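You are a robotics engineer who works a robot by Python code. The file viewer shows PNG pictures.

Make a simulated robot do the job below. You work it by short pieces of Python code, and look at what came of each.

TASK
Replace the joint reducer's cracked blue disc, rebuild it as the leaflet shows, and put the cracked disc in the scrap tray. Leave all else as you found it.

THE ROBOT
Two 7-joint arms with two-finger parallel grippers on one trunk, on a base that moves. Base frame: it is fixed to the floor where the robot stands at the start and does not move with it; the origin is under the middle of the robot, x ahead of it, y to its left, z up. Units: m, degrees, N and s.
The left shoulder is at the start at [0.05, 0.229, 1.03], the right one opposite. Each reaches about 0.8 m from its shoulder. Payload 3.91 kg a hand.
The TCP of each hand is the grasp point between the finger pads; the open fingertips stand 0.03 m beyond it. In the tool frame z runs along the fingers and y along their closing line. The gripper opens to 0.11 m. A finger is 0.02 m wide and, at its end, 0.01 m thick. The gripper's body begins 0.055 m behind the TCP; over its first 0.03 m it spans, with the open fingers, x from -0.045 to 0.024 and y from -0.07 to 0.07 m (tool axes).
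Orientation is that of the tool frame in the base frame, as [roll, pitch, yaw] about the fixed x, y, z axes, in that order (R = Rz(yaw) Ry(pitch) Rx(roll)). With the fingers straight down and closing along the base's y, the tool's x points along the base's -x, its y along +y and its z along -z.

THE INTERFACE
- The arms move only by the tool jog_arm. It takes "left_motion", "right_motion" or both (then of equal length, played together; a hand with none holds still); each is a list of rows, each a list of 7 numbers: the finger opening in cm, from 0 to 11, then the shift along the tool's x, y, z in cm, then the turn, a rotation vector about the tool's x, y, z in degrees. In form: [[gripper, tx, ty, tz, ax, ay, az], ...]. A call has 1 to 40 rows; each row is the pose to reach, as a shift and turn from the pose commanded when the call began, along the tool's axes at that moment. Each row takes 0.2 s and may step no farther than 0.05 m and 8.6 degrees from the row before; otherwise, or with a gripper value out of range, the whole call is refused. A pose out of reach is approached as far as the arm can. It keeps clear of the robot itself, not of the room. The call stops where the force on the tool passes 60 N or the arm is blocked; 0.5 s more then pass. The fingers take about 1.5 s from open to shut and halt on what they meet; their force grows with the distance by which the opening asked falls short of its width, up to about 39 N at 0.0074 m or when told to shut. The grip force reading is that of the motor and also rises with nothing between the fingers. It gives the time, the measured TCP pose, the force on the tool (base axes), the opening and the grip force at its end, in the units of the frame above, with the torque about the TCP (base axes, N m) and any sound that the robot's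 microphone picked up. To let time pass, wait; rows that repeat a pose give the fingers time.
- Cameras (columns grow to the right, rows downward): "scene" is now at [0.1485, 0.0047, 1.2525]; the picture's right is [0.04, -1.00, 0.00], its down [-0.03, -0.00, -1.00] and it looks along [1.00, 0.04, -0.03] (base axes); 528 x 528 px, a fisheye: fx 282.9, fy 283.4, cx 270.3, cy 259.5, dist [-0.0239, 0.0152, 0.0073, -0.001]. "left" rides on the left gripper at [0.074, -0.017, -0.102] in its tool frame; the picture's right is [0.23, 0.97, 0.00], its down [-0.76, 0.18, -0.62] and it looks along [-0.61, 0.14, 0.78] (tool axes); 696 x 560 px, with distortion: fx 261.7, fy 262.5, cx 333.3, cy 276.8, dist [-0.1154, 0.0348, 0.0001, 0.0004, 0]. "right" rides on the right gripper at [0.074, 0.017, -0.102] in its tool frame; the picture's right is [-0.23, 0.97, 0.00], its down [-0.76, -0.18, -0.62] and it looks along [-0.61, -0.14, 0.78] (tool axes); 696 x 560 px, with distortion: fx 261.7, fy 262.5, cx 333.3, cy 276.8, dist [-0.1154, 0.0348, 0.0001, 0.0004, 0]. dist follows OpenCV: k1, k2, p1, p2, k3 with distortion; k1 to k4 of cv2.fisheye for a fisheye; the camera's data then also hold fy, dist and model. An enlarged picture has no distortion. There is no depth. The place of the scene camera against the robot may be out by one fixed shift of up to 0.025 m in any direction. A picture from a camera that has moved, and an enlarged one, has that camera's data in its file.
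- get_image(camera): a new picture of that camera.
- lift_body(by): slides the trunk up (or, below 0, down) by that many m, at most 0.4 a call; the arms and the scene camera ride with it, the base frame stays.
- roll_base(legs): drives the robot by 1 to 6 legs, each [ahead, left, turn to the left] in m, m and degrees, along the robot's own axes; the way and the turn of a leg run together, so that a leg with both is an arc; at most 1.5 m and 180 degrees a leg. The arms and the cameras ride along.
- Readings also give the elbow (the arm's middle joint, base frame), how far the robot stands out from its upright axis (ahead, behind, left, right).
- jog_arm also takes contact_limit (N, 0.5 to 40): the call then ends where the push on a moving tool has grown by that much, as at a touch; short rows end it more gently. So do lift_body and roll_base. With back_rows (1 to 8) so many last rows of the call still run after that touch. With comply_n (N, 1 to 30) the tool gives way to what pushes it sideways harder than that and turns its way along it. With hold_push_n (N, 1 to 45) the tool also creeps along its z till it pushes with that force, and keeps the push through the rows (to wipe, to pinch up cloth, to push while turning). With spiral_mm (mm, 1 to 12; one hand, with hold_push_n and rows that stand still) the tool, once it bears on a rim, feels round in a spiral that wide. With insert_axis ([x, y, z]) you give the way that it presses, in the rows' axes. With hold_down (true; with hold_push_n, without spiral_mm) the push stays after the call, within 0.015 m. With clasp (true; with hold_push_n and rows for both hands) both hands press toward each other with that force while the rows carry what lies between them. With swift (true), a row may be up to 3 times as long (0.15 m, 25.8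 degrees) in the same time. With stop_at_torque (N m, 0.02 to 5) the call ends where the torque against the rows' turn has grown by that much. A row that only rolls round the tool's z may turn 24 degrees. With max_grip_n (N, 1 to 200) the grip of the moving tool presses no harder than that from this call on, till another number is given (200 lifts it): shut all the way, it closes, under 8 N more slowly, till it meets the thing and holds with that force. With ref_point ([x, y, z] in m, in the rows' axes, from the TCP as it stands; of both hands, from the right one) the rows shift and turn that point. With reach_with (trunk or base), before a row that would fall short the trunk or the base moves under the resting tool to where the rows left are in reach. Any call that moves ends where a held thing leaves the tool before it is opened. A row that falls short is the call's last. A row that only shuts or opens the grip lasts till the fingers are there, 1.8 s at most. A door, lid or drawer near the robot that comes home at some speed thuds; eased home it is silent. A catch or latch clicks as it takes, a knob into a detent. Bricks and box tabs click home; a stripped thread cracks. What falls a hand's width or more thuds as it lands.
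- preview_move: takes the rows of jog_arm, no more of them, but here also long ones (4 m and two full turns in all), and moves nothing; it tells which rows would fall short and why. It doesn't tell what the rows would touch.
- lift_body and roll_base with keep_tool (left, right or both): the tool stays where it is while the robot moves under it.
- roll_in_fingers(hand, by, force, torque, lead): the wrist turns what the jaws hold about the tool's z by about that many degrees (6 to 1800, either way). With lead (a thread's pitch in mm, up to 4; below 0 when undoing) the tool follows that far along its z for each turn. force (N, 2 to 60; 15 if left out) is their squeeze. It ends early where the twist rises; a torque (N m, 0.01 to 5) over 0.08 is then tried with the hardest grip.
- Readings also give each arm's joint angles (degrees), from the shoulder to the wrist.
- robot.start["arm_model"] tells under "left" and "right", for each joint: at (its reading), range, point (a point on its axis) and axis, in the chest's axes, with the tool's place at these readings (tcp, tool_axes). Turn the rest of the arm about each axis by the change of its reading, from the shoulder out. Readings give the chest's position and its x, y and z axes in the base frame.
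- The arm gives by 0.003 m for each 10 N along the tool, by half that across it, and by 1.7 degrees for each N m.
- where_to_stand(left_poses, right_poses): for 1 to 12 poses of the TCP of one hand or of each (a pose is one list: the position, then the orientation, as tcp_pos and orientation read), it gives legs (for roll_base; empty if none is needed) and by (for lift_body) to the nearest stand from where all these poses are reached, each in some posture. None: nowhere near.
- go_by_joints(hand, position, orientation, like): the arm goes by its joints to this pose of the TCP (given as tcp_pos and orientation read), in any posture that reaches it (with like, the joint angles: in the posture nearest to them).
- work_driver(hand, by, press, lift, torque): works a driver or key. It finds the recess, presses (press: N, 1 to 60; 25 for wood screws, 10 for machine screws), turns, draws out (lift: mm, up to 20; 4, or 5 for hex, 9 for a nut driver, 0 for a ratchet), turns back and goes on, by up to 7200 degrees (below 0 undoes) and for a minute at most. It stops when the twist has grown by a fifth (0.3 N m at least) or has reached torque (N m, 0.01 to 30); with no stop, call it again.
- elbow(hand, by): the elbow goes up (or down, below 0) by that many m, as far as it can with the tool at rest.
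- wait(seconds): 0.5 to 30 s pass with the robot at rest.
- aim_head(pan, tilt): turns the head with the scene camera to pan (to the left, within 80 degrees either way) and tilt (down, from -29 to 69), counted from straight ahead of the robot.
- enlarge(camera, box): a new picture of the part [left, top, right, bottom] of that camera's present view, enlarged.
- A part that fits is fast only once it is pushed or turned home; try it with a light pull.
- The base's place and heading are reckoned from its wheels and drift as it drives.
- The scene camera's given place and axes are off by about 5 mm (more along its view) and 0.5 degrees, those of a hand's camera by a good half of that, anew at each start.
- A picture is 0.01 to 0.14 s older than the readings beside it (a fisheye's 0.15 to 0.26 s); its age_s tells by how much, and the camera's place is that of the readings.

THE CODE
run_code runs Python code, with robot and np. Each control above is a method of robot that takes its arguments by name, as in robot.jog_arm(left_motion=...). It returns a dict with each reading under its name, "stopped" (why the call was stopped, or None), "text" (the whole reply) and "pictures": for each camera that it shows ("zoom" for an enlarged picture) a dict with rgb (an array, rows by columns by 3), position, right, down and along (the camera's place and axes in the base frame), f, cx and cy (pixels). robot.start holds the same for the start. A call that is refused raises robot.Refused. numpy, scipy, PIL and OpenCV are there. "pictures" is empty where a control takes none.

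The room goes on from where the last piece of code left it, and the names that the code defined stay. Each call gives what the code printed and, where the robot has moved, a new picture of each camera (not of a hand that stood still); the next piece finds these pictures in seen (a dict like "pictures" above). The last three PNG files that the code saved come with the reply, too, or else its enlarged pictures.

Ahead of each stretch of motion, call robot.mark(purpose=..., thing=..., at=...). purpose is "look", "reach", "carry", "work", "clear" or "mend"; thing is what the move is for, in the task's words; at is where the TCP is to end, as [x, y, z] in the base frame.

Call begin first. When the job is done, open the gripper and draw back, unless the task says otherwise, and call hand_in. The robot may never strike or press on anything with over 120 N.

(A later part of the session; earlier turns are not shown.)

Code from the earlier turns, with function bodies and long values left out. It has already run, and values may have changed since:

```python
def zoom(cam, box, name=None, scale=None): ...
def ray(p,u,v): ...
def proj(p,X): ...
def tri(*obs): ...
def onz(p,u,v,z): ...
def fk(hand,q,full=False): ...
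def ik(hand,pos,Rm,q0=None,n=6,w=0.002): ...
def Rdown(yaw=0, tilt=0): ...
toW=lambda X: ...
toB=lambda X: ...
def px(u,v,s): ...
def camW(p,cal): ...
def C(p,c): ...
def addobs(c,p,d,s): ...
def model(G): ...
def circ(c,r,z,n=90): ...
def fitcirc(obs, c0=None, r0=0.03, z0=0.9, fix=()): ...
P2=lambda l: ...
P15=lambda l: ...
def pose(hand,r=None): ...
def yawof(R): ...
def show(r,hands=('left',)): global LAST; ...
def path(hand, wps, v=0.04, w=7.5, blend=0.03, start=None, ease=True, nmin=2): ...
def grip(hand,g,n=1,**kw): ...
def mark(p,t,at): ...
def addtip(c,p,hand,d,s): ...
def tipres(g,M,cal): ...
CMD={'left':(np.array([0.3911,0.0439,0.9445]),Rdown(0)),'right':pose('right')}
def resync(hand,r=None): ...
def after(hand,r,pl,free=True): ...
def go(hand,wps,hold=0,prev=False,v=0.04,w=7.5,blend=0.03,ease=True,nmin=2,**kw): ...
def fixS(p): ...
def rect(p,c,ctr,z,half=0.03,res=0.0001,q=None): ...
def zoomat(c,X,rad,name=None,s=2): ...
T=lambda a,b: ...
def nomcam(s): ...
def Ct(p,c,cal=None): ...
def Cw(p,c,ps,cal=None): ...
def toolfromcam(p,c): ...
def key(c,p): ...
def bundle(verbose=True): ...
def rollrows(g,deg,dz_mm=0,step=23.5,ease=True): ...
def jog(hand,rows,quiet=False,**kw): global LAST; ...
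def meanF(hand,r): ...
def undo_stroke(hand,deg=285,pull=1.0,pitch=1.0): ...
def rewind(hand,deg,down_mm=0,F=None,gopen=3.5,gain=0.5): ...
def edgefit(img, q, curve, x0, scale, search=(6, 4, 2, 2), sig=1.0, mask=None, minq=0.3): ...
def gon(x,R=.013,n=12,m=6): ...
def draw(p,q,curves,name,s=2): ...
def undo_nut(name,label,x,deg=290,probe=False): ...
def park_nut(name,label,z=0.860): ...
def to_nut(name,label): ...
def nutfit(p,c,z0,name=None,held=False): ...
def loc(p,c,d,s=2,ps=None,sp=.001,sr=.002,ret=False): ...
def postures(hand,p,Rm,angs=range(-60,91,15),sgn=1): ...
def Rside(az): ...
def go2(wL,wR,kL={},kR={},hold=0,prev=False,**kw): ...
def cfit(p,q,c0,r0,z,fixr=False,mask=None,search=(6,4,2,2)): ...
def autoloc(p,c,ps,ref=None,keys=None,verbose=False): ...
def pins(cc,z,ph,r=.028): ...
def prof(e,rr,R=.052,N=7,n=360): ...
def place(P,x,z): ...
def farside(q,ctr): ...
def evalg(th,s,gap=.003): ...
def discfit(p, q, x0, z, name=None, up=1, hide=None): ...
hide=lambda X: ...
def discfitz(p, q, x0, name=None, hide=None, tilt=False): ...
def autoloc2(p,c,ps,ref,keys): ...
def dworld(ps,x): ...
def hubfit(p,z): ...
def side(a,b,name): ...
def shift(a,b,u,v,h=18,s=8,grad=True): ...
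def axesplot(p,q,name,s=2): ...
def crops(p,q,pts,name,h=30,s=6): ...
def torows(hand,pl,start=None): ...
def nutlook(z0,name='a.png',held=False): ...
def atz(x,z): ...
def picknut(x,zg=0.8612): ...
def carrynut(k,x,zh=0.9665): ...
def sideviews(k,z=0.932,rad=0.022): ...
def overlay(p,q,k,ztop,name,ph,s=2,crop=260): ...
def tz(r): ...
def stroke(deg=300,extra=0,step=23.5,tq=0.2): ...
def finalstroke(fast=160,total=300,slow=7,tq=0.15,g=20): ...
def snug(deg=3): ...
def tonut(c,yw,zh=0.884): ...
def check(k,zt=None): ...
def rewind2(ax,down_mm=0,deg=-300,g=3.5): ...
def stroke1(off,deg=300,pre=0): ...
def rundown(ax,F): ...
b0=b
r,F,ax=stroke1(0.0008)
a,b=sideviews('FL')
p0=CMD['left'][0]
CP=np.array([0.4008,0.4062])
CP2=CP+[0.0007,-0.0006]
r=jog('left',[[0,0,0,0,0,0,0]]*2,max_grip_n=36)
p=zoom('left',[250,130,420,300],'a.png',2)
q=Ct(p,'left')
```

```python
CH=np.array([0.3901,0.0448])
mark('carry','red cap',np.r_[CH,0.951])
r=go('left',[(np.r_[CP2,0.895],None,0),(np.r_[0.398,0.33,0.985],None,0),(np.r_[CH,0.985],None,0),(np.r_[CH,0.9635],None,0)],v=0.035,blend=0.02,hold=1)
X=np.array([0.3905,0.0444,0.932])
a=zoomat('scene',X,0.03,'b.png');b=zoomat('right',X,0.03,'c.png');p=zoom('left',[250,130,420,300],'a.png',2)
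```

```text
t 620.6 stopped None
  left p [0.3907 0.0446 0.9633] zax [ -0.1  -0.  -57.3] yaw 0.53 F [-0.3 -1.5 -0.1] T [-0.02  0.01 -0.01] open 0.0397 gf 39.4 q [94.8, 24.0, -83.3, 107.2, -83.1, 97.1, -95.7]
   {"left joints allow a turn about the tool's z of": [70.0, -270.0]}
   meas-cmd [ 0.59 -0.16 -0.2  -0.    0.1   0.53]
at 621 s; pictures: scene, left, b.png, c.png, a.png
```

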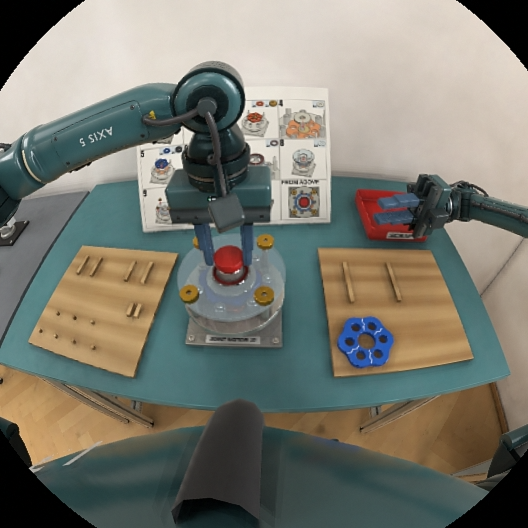

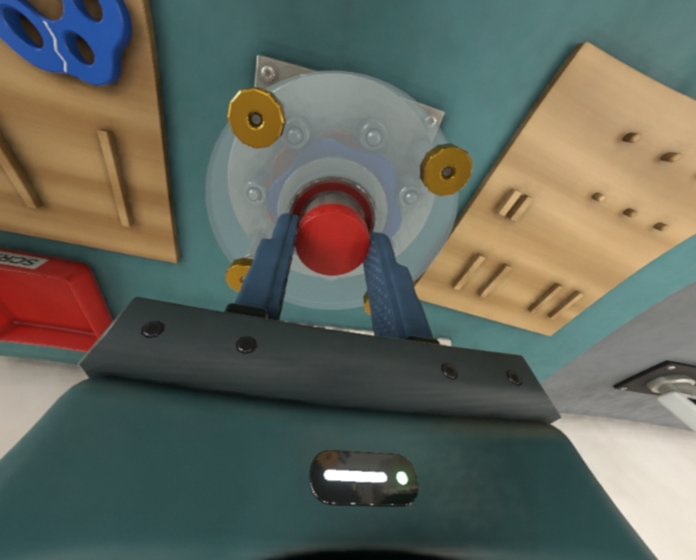

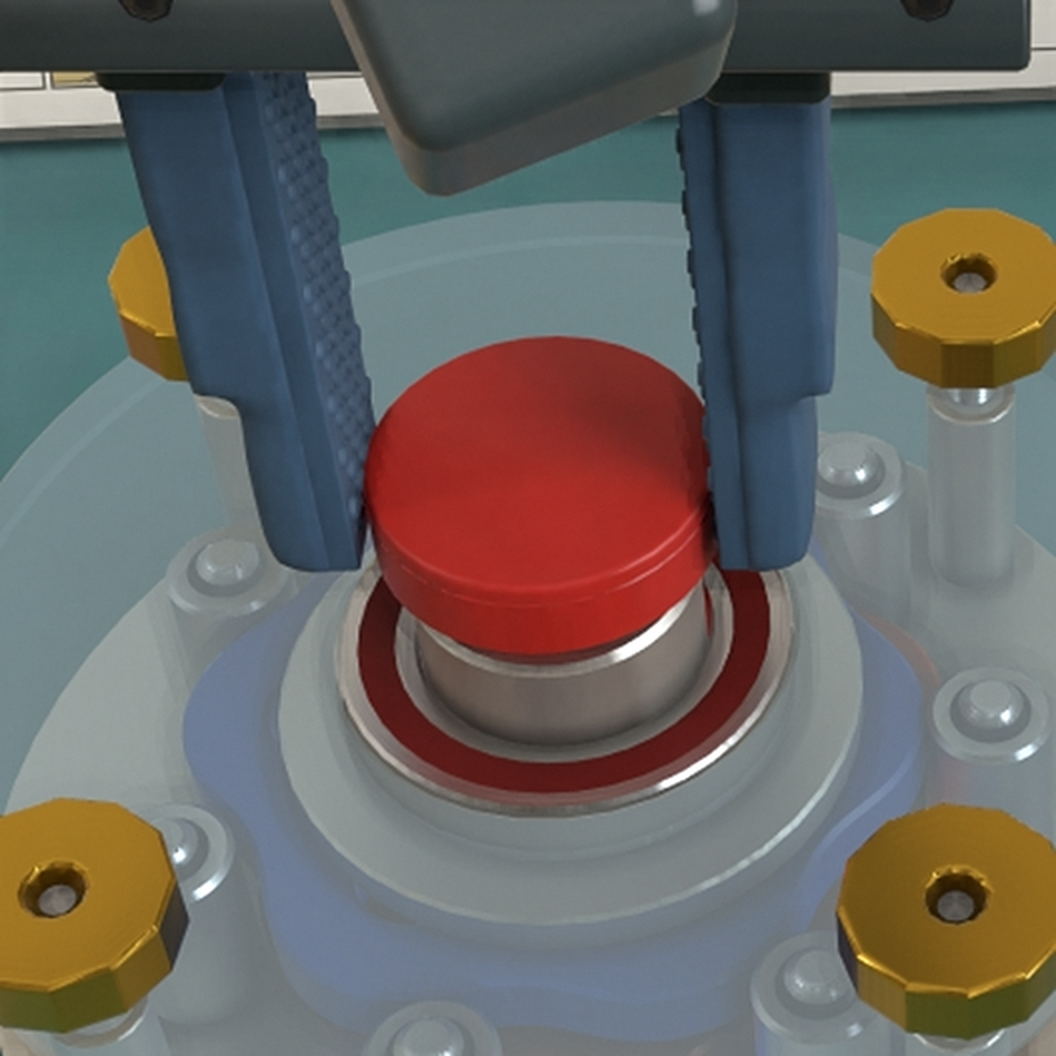

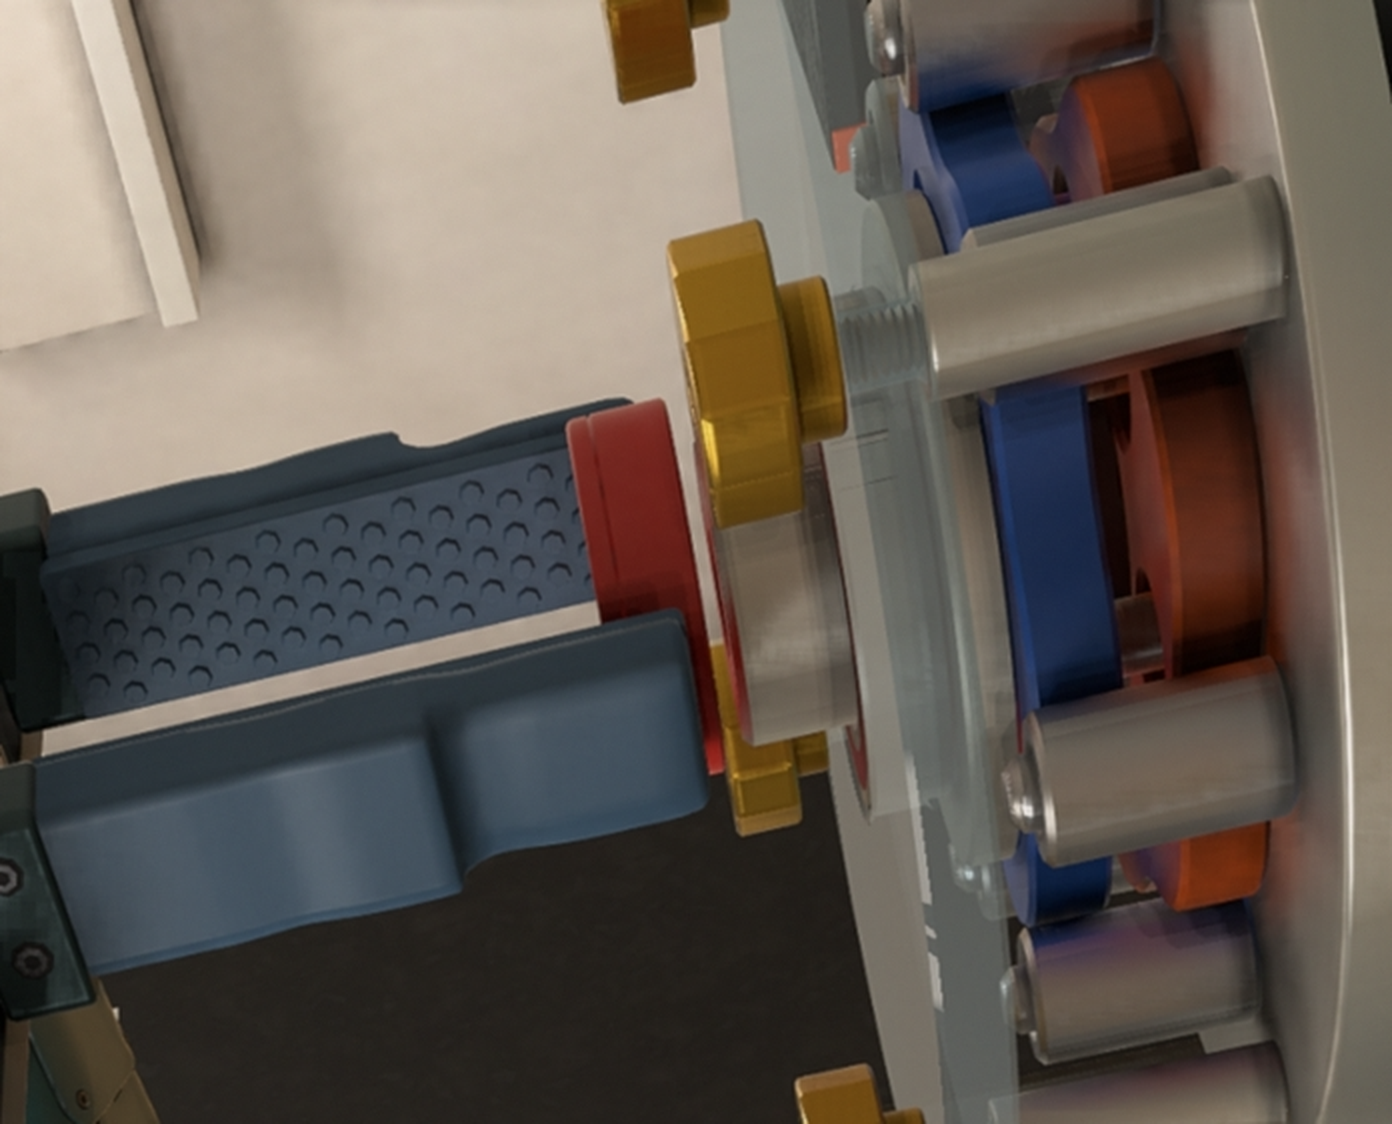

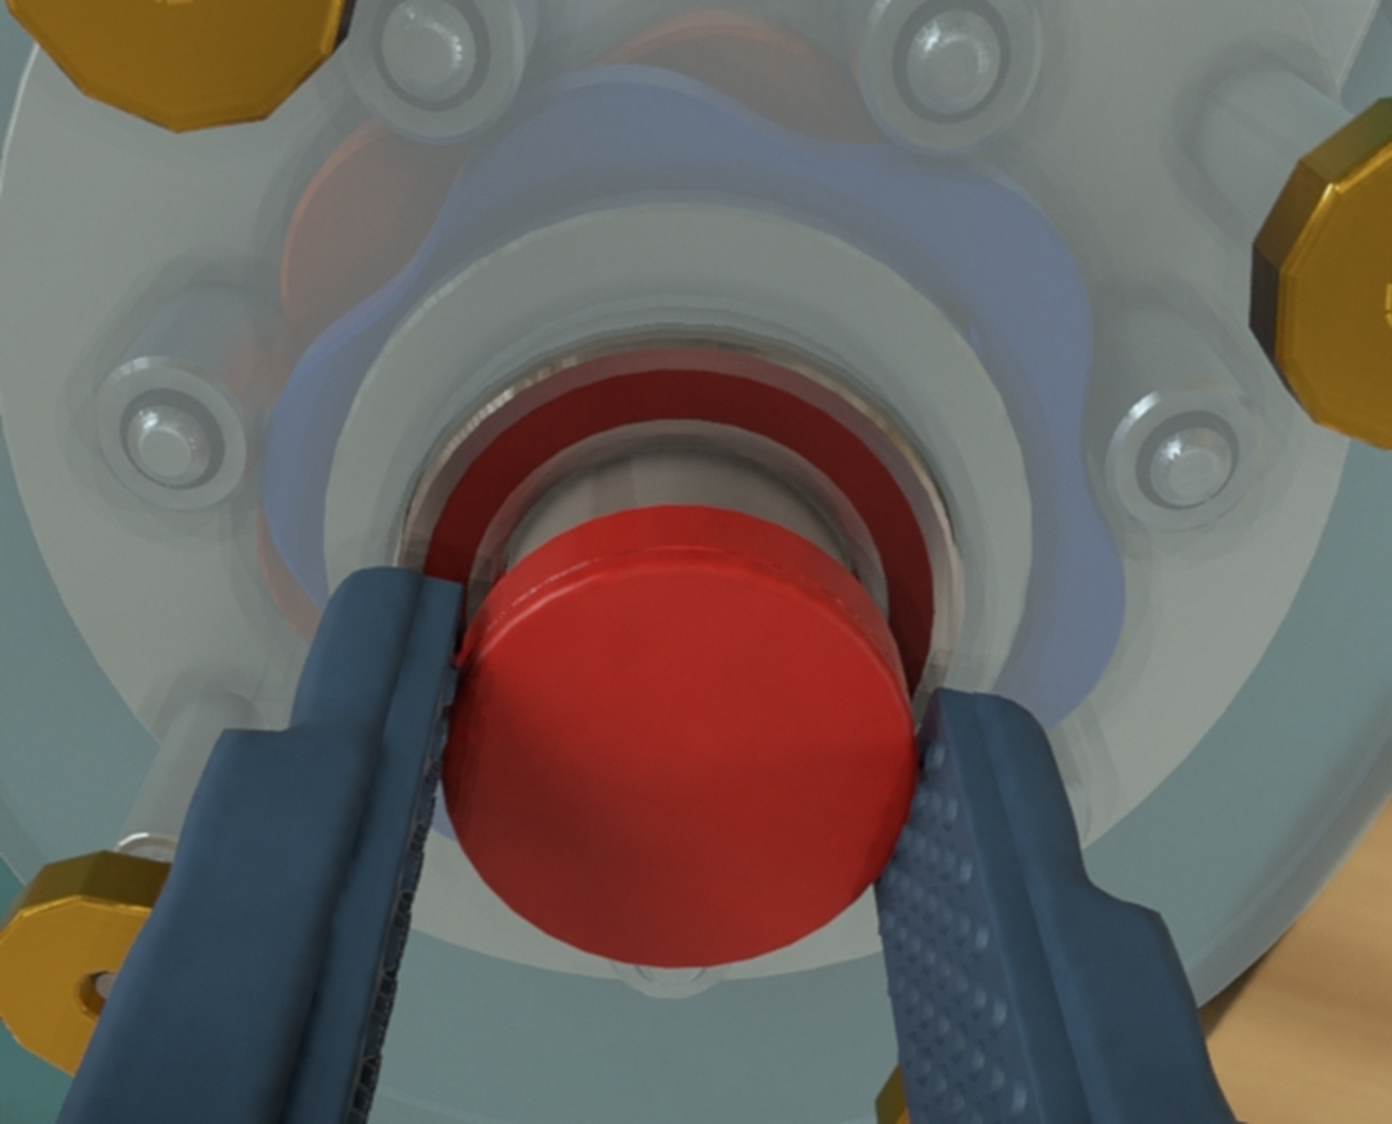

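```python
CH=CH+[-0.0002,-0.0002]
r=go('left',[(np.r_[CH,0.962],None,0),(np.r_[CH,0.9505],None,0)],v=0.002,blend=0.001,contact_limit=12,hold=3)
print(meanF('left',r),[l for l in r['text'].split('\n') if 'ound' in l or 'heard' in l or 'click' in l])
a=zoomat('scene',X,0.03,'b.png');b=zoomat('right',X,0.03,'c.png')
```

```text
t 623.2 stopped None
  left p [0.391  0.0428 0.9533] zax [ -0.    0.  -57.3] yaw 0.53 F [-0.8  0.7  6.5] T [ 0.02 -0.    0.02] open 0.0397 gf 38.4 q [93.8, 24.2, -84.0, 107.8, -84.4, 96.2, -95.5]
   {'left_mean force': [-0.59, 0.13, 6.76], 'right_mean force': [0.08, 0.26, -0.22], "left joints allow a turn about the tool's z of": [70.0, -270.0]}
   meas-cmd [ 1.07 -1.77  2.8   0.    0.    0.53]
[-0.5416  0.2676  6.76  ] []
at 623 s; pictures: scene, left, b.png, c.png
```

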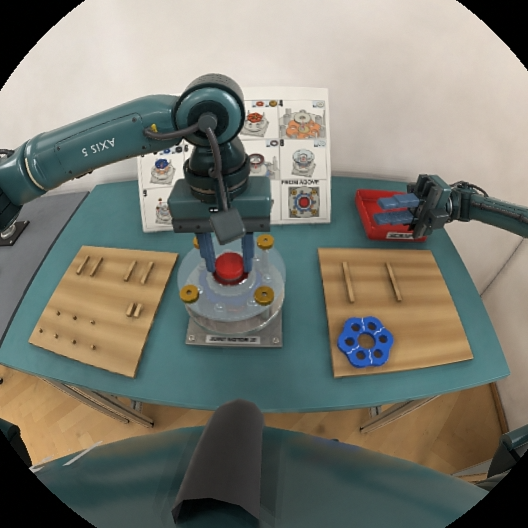

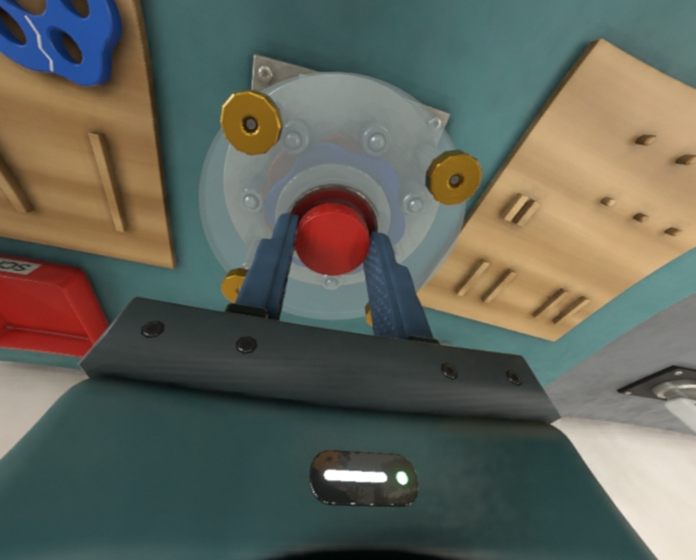

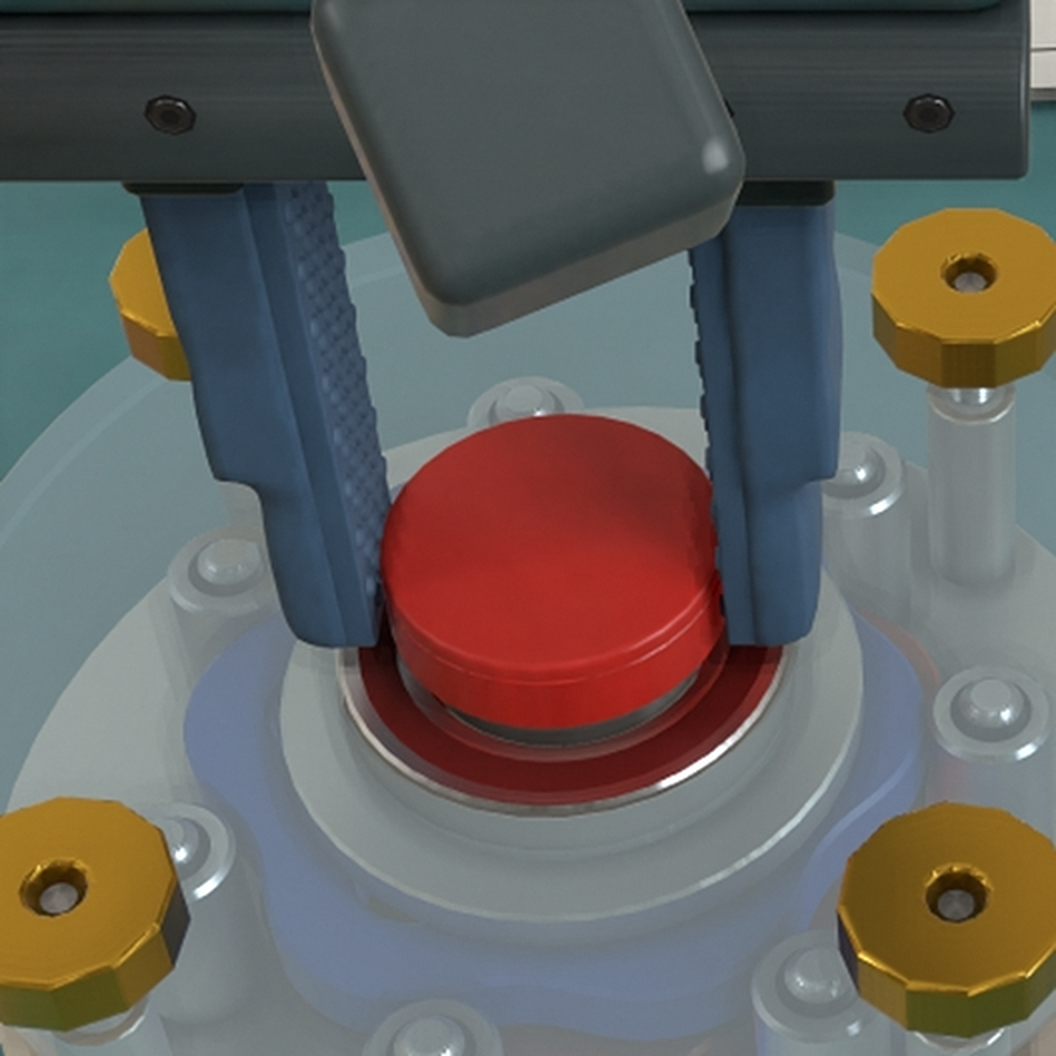

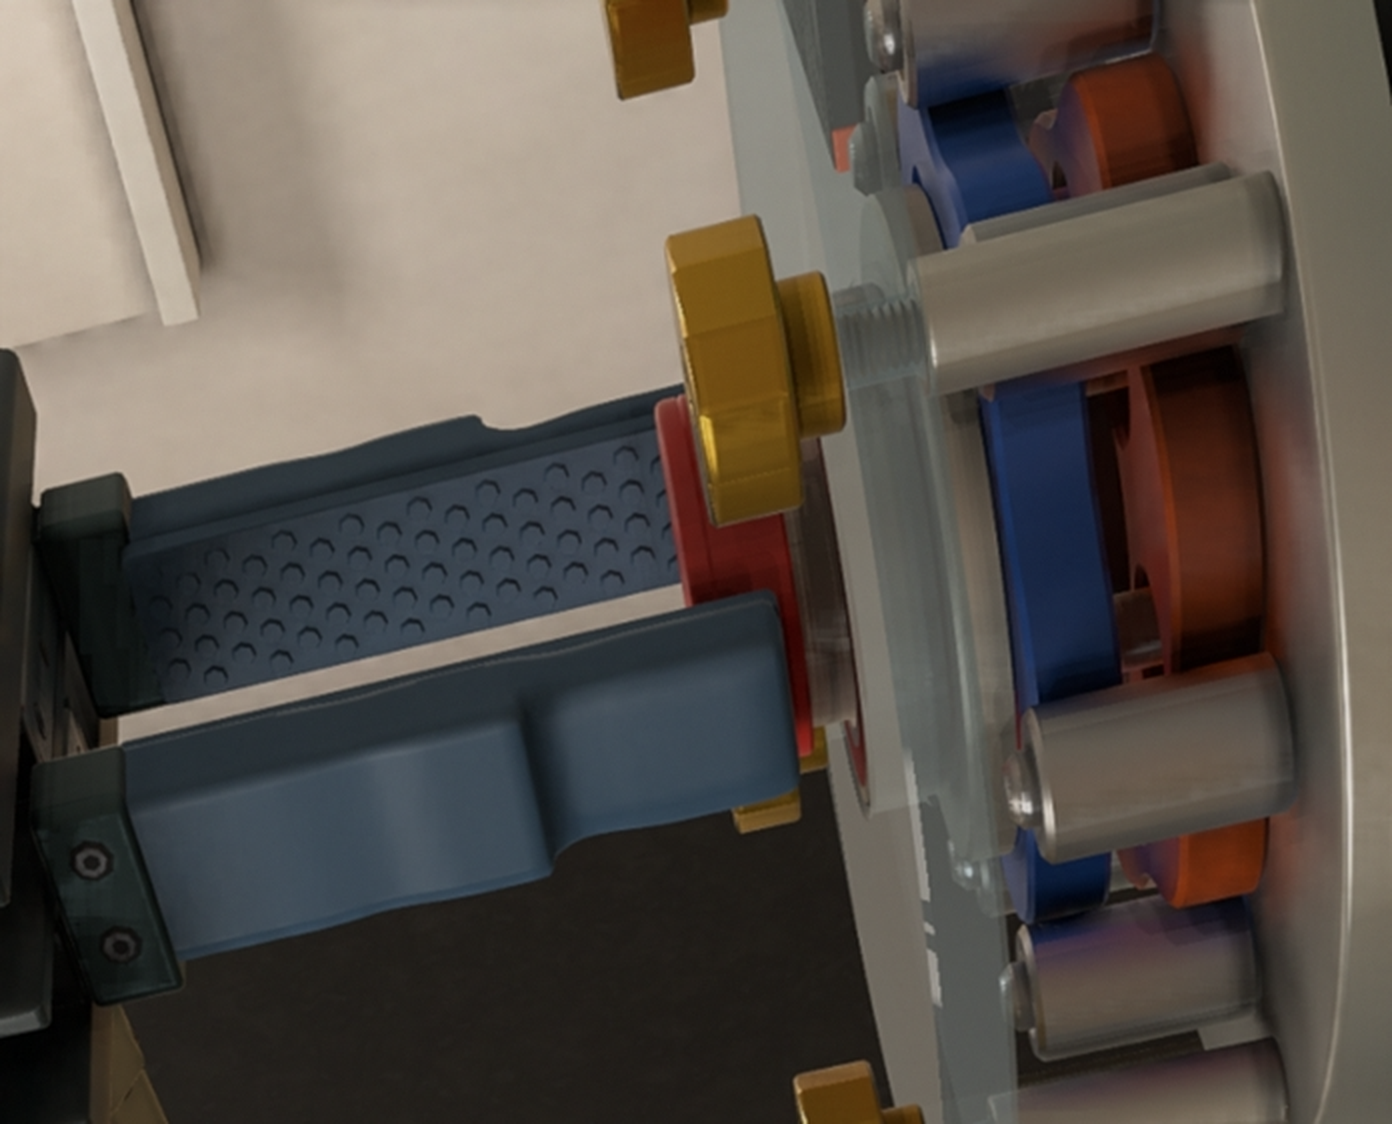

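```python
mark('work','red cap',np.r_[CH,0.951])
r=go('left',[(np.r_[CH,0.9445],None,0)],v=0.0012,hold=3,contact_limit=22)
print(meanF('left',r));print(r['text'])
a=zoomat('scene',X,0.03,'b.png');b=zoomat('right',X,0.03,'c.png')
```

```text
t 625.6 stopped None
  left p [0.3881 0.045  0.9526] zax [  0.1   0.  -57.3] yaw 0.43 F [-3.3  2.6 18.2] T [0.06 0.07 0.02] open 0.0397 gf 39.3 q [93.6, 24.2, -84.1, 107.8, -84.6, 96.1, -95.6]
   {'left_mean force': [-3.7, 1.2, 17.53], 'right_mean force': [-0.05, 0.13, -0.1], "left joints allow a turn about the tool's z of": [70.0, -270.0], 'heard': 'snap'}
   meas-cmd [-1.8   0.38  8.1   0.   -0.1   0.43]
[-3.3045  2.052  17.53  ]
t: 625.6
left_tcp_pos: [0.8084, -0.2284, 0.9526]
left_orientation: [180.0, 0.1, -165.7]
left_contact_force: [-3.8, 1.7, 18.2]
left_mean force: [-3.7, 1.2, 17.53]
left_wrist_torque: [0.04, 0.08, 0.02]
left_opening: 0.0397
left_grip_force: 39.3
left_joint angles: [93.6, 24.2, -84.1, 107.8, -84.6, 96.1, -95.6]
left_elbow: [0.6908, 0.0458, 1.1067]
right_tcp_pos: [0.9656, -0.4577, 0.9568]
right_orientation: [-90.2, -0.1, 26.8]
right_contact_force: [0.0, -0.8, 0.9]
right_mean force: [-0.05, 0.13, -0.1]
right_wrist_torque: [0.04, 0.01, 0.0]
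right_opening: 0.0202
right_grip_force: 0.0
right_joint angles: [91.9, 50.0, -120.3, 69.0, 13.5, 87.4, -26.3]
right_elbow: [0.8062, -0.7417, 1.0816]
left joints allow a turn about the tool's z of: [70.0, -270.0]
trunk travel left (down, up): [-0.309, 0.194]
robot x, y, heading: [0.4413, -0.3615, 13.9]
stands out: [0.609, 0.295, 0.394, 0.524]
chest position: [0.4418, -0.3646, 1.0883]
chest axes: [[0.9708, 0.2397, 0.0015], [-0.2397, 0.9708, -0.0001], [-0.0015, -0.0003, 1.0]]
head pan, tilt: [0.1, 47.9]
heard: snap
at 626 s; pictures: scene, b.png, c.png
```

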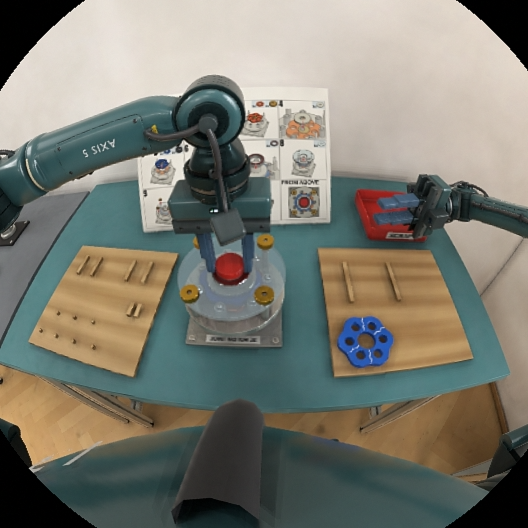

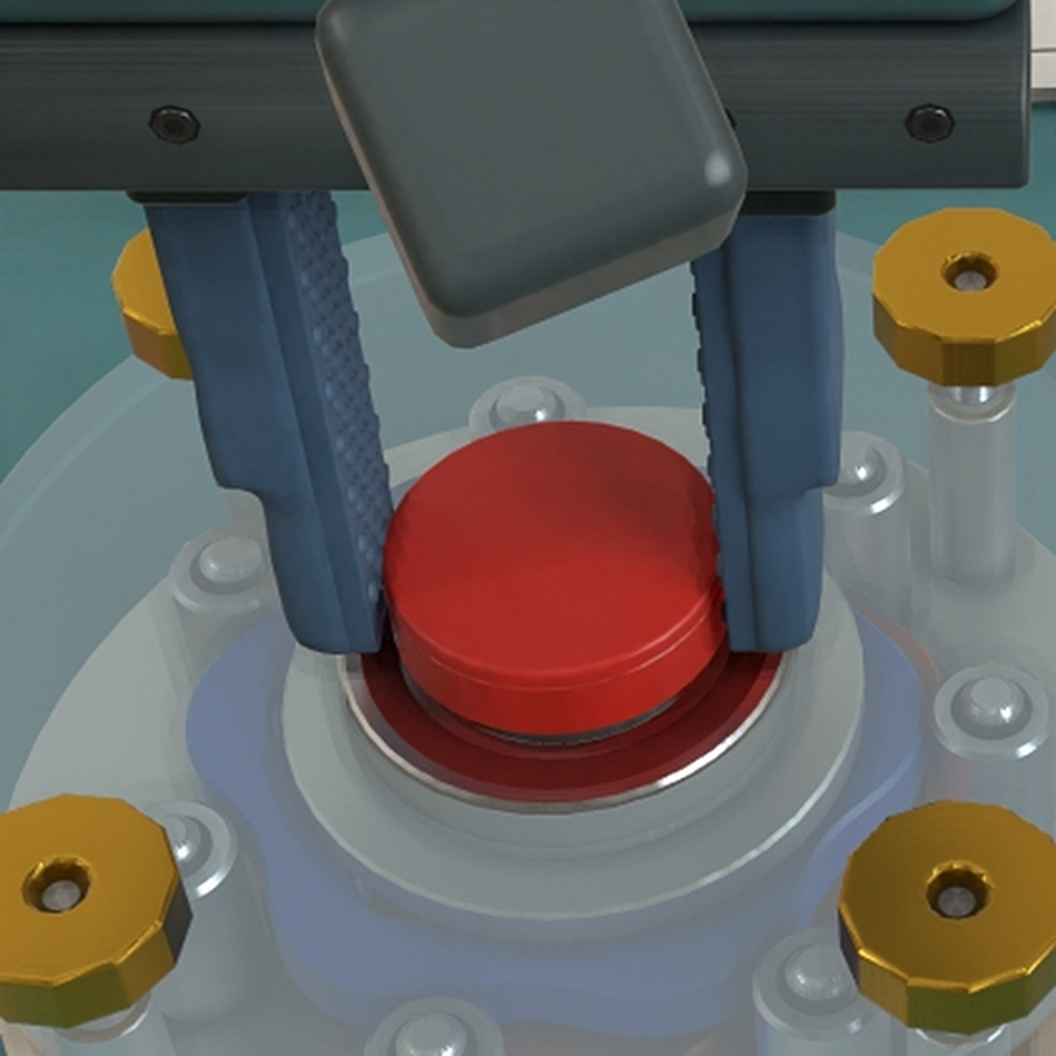

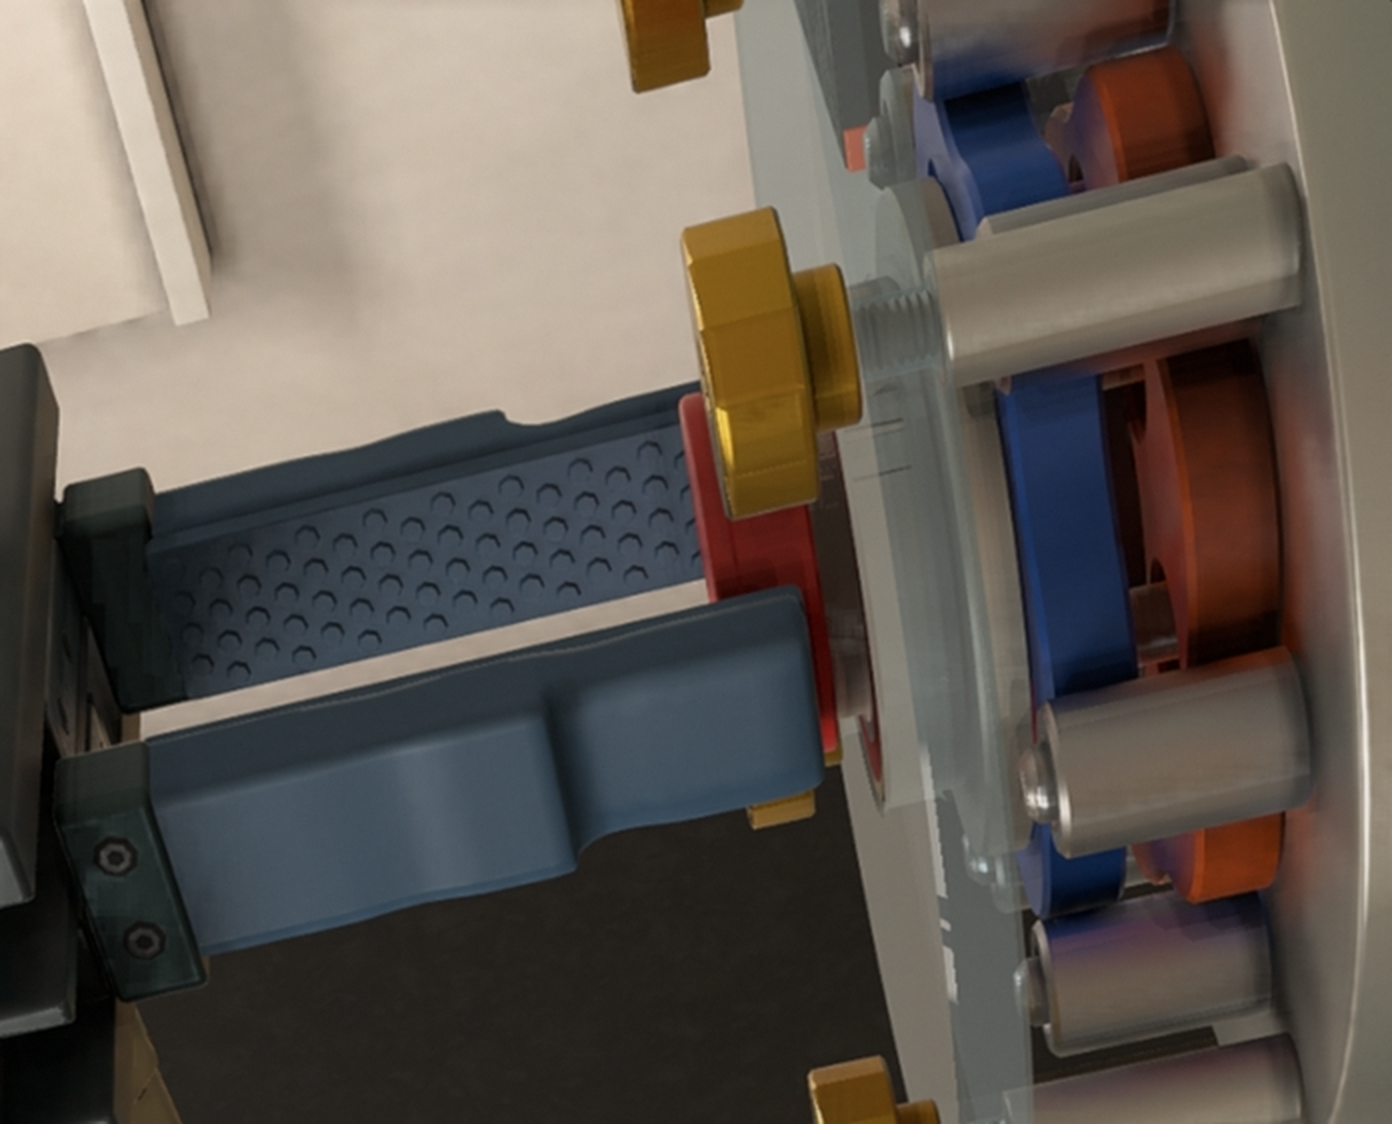

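```python
r=go('left',[(np.r_[CH,0.9532],None,0)],v=0.002,hold=3)
print(meanF('left',r))
b=zoomat('right',X,0.03,'c.png')
```

```text
t 627.7 stopped None
  left p [0.3883 0.045  0.953 ] zax [ -0.2   0.1 -57.3] yaw 0.43 F [ 0.1  0.1 -2.1] T [0.04 0.01 0.02] open 0.0397 gf 38.9 q [93.7, 24.2, -84.0, 107.8, -84.3, 96.3, -95.5]
   {'left_mean force': [-0.01, 0.29, -2.4], 'right_mean force': [0.07, -0.29, 0.35], "left joints allow a turn about the tool's z of": [70.0, -270.0]}
   meas-cmd [-1.58  0.43 -0.2   0.1   0.2   0.43]
[ 0.0598  0.2839 -2.4   ]
at 628 s; pictures: scene, c.png
```

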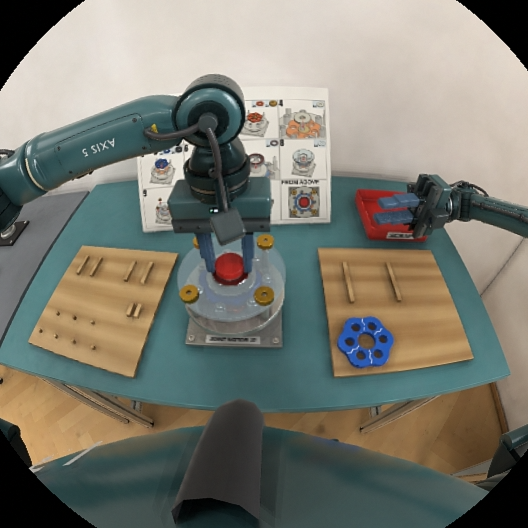

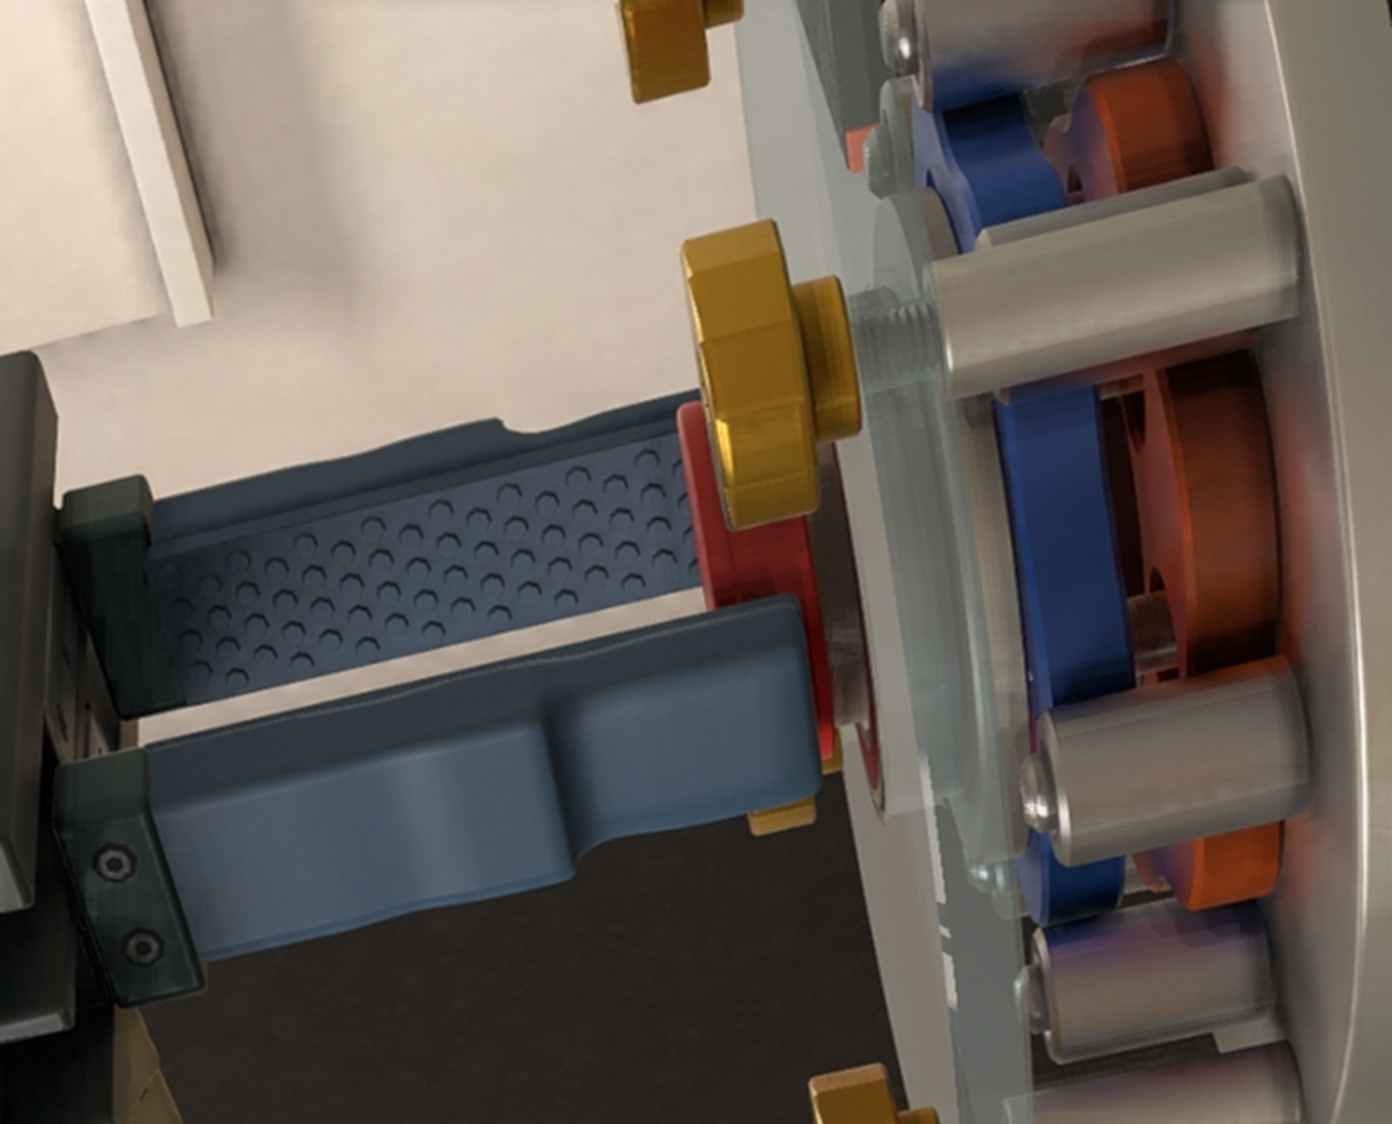

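```python
LEND=np.array([0.35,0.22,1.04])
mark('clear','red cap',LEND)
r=jog('left',[[5.2,0,0,0.1,0,0,0]],quiet=True)
r=go('left',[(np.r_[CH,1.0],None,5.2),(LEND,None,5.2)],v=0.04,blend=0.025)
ZRf=zoomat('right',np.array([0.389,0.044,0.915]),0.085,'c.png');ZSf=zoom('scene',[172,215,292,335],'b.png',2)
ZT=zoom('scene',[335,165,455,285],'a.png',2)
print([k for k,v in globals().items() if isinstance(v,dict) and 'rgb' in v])
```

```text
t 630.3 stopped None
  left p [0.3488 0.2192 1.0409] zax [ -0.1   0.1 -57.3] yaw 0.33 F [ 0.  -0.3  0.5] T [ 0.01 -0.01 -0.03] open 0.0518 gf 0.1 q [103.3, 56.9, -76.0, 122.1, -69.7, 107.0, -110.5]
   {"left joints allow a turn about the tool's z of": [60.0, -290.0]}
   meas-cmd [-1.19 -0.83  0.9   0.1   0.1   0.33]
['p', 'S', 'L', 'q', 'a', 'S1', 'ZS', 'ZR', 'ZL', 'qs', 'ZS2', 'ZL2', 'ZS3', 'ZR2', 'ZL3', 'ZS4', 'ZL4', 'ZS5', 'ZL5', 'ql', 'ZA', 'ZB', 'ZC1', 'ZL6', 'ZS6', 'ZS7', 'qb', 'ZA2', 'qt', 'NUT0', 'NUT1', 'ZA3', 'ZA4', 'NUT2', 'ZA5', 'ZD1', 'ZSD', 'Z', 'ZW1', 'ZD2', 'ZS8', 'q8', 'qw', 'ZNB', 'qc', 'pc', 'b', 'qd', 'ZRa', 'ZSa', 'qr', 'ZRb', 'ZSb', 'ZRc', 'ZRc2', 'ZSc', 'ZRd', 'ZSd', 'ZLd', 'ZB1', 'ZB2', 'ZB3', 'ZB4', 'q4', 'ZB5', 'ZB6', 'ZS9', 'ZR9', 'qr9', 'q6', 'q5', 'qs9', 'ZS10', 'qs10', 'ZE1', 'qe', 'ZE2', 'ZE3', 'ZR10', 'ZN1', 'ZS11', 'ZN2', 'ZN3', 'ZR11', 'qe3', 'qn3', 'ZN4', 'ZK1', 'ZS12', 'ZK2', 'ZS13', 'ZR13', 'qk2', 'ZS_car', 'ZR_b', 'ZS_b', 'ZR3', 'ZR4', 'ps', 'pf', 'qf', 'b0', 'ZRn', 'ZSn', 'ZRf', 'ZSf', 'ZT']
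at 630 s; pictures: scene, left, c.png, b.png, a.png
```

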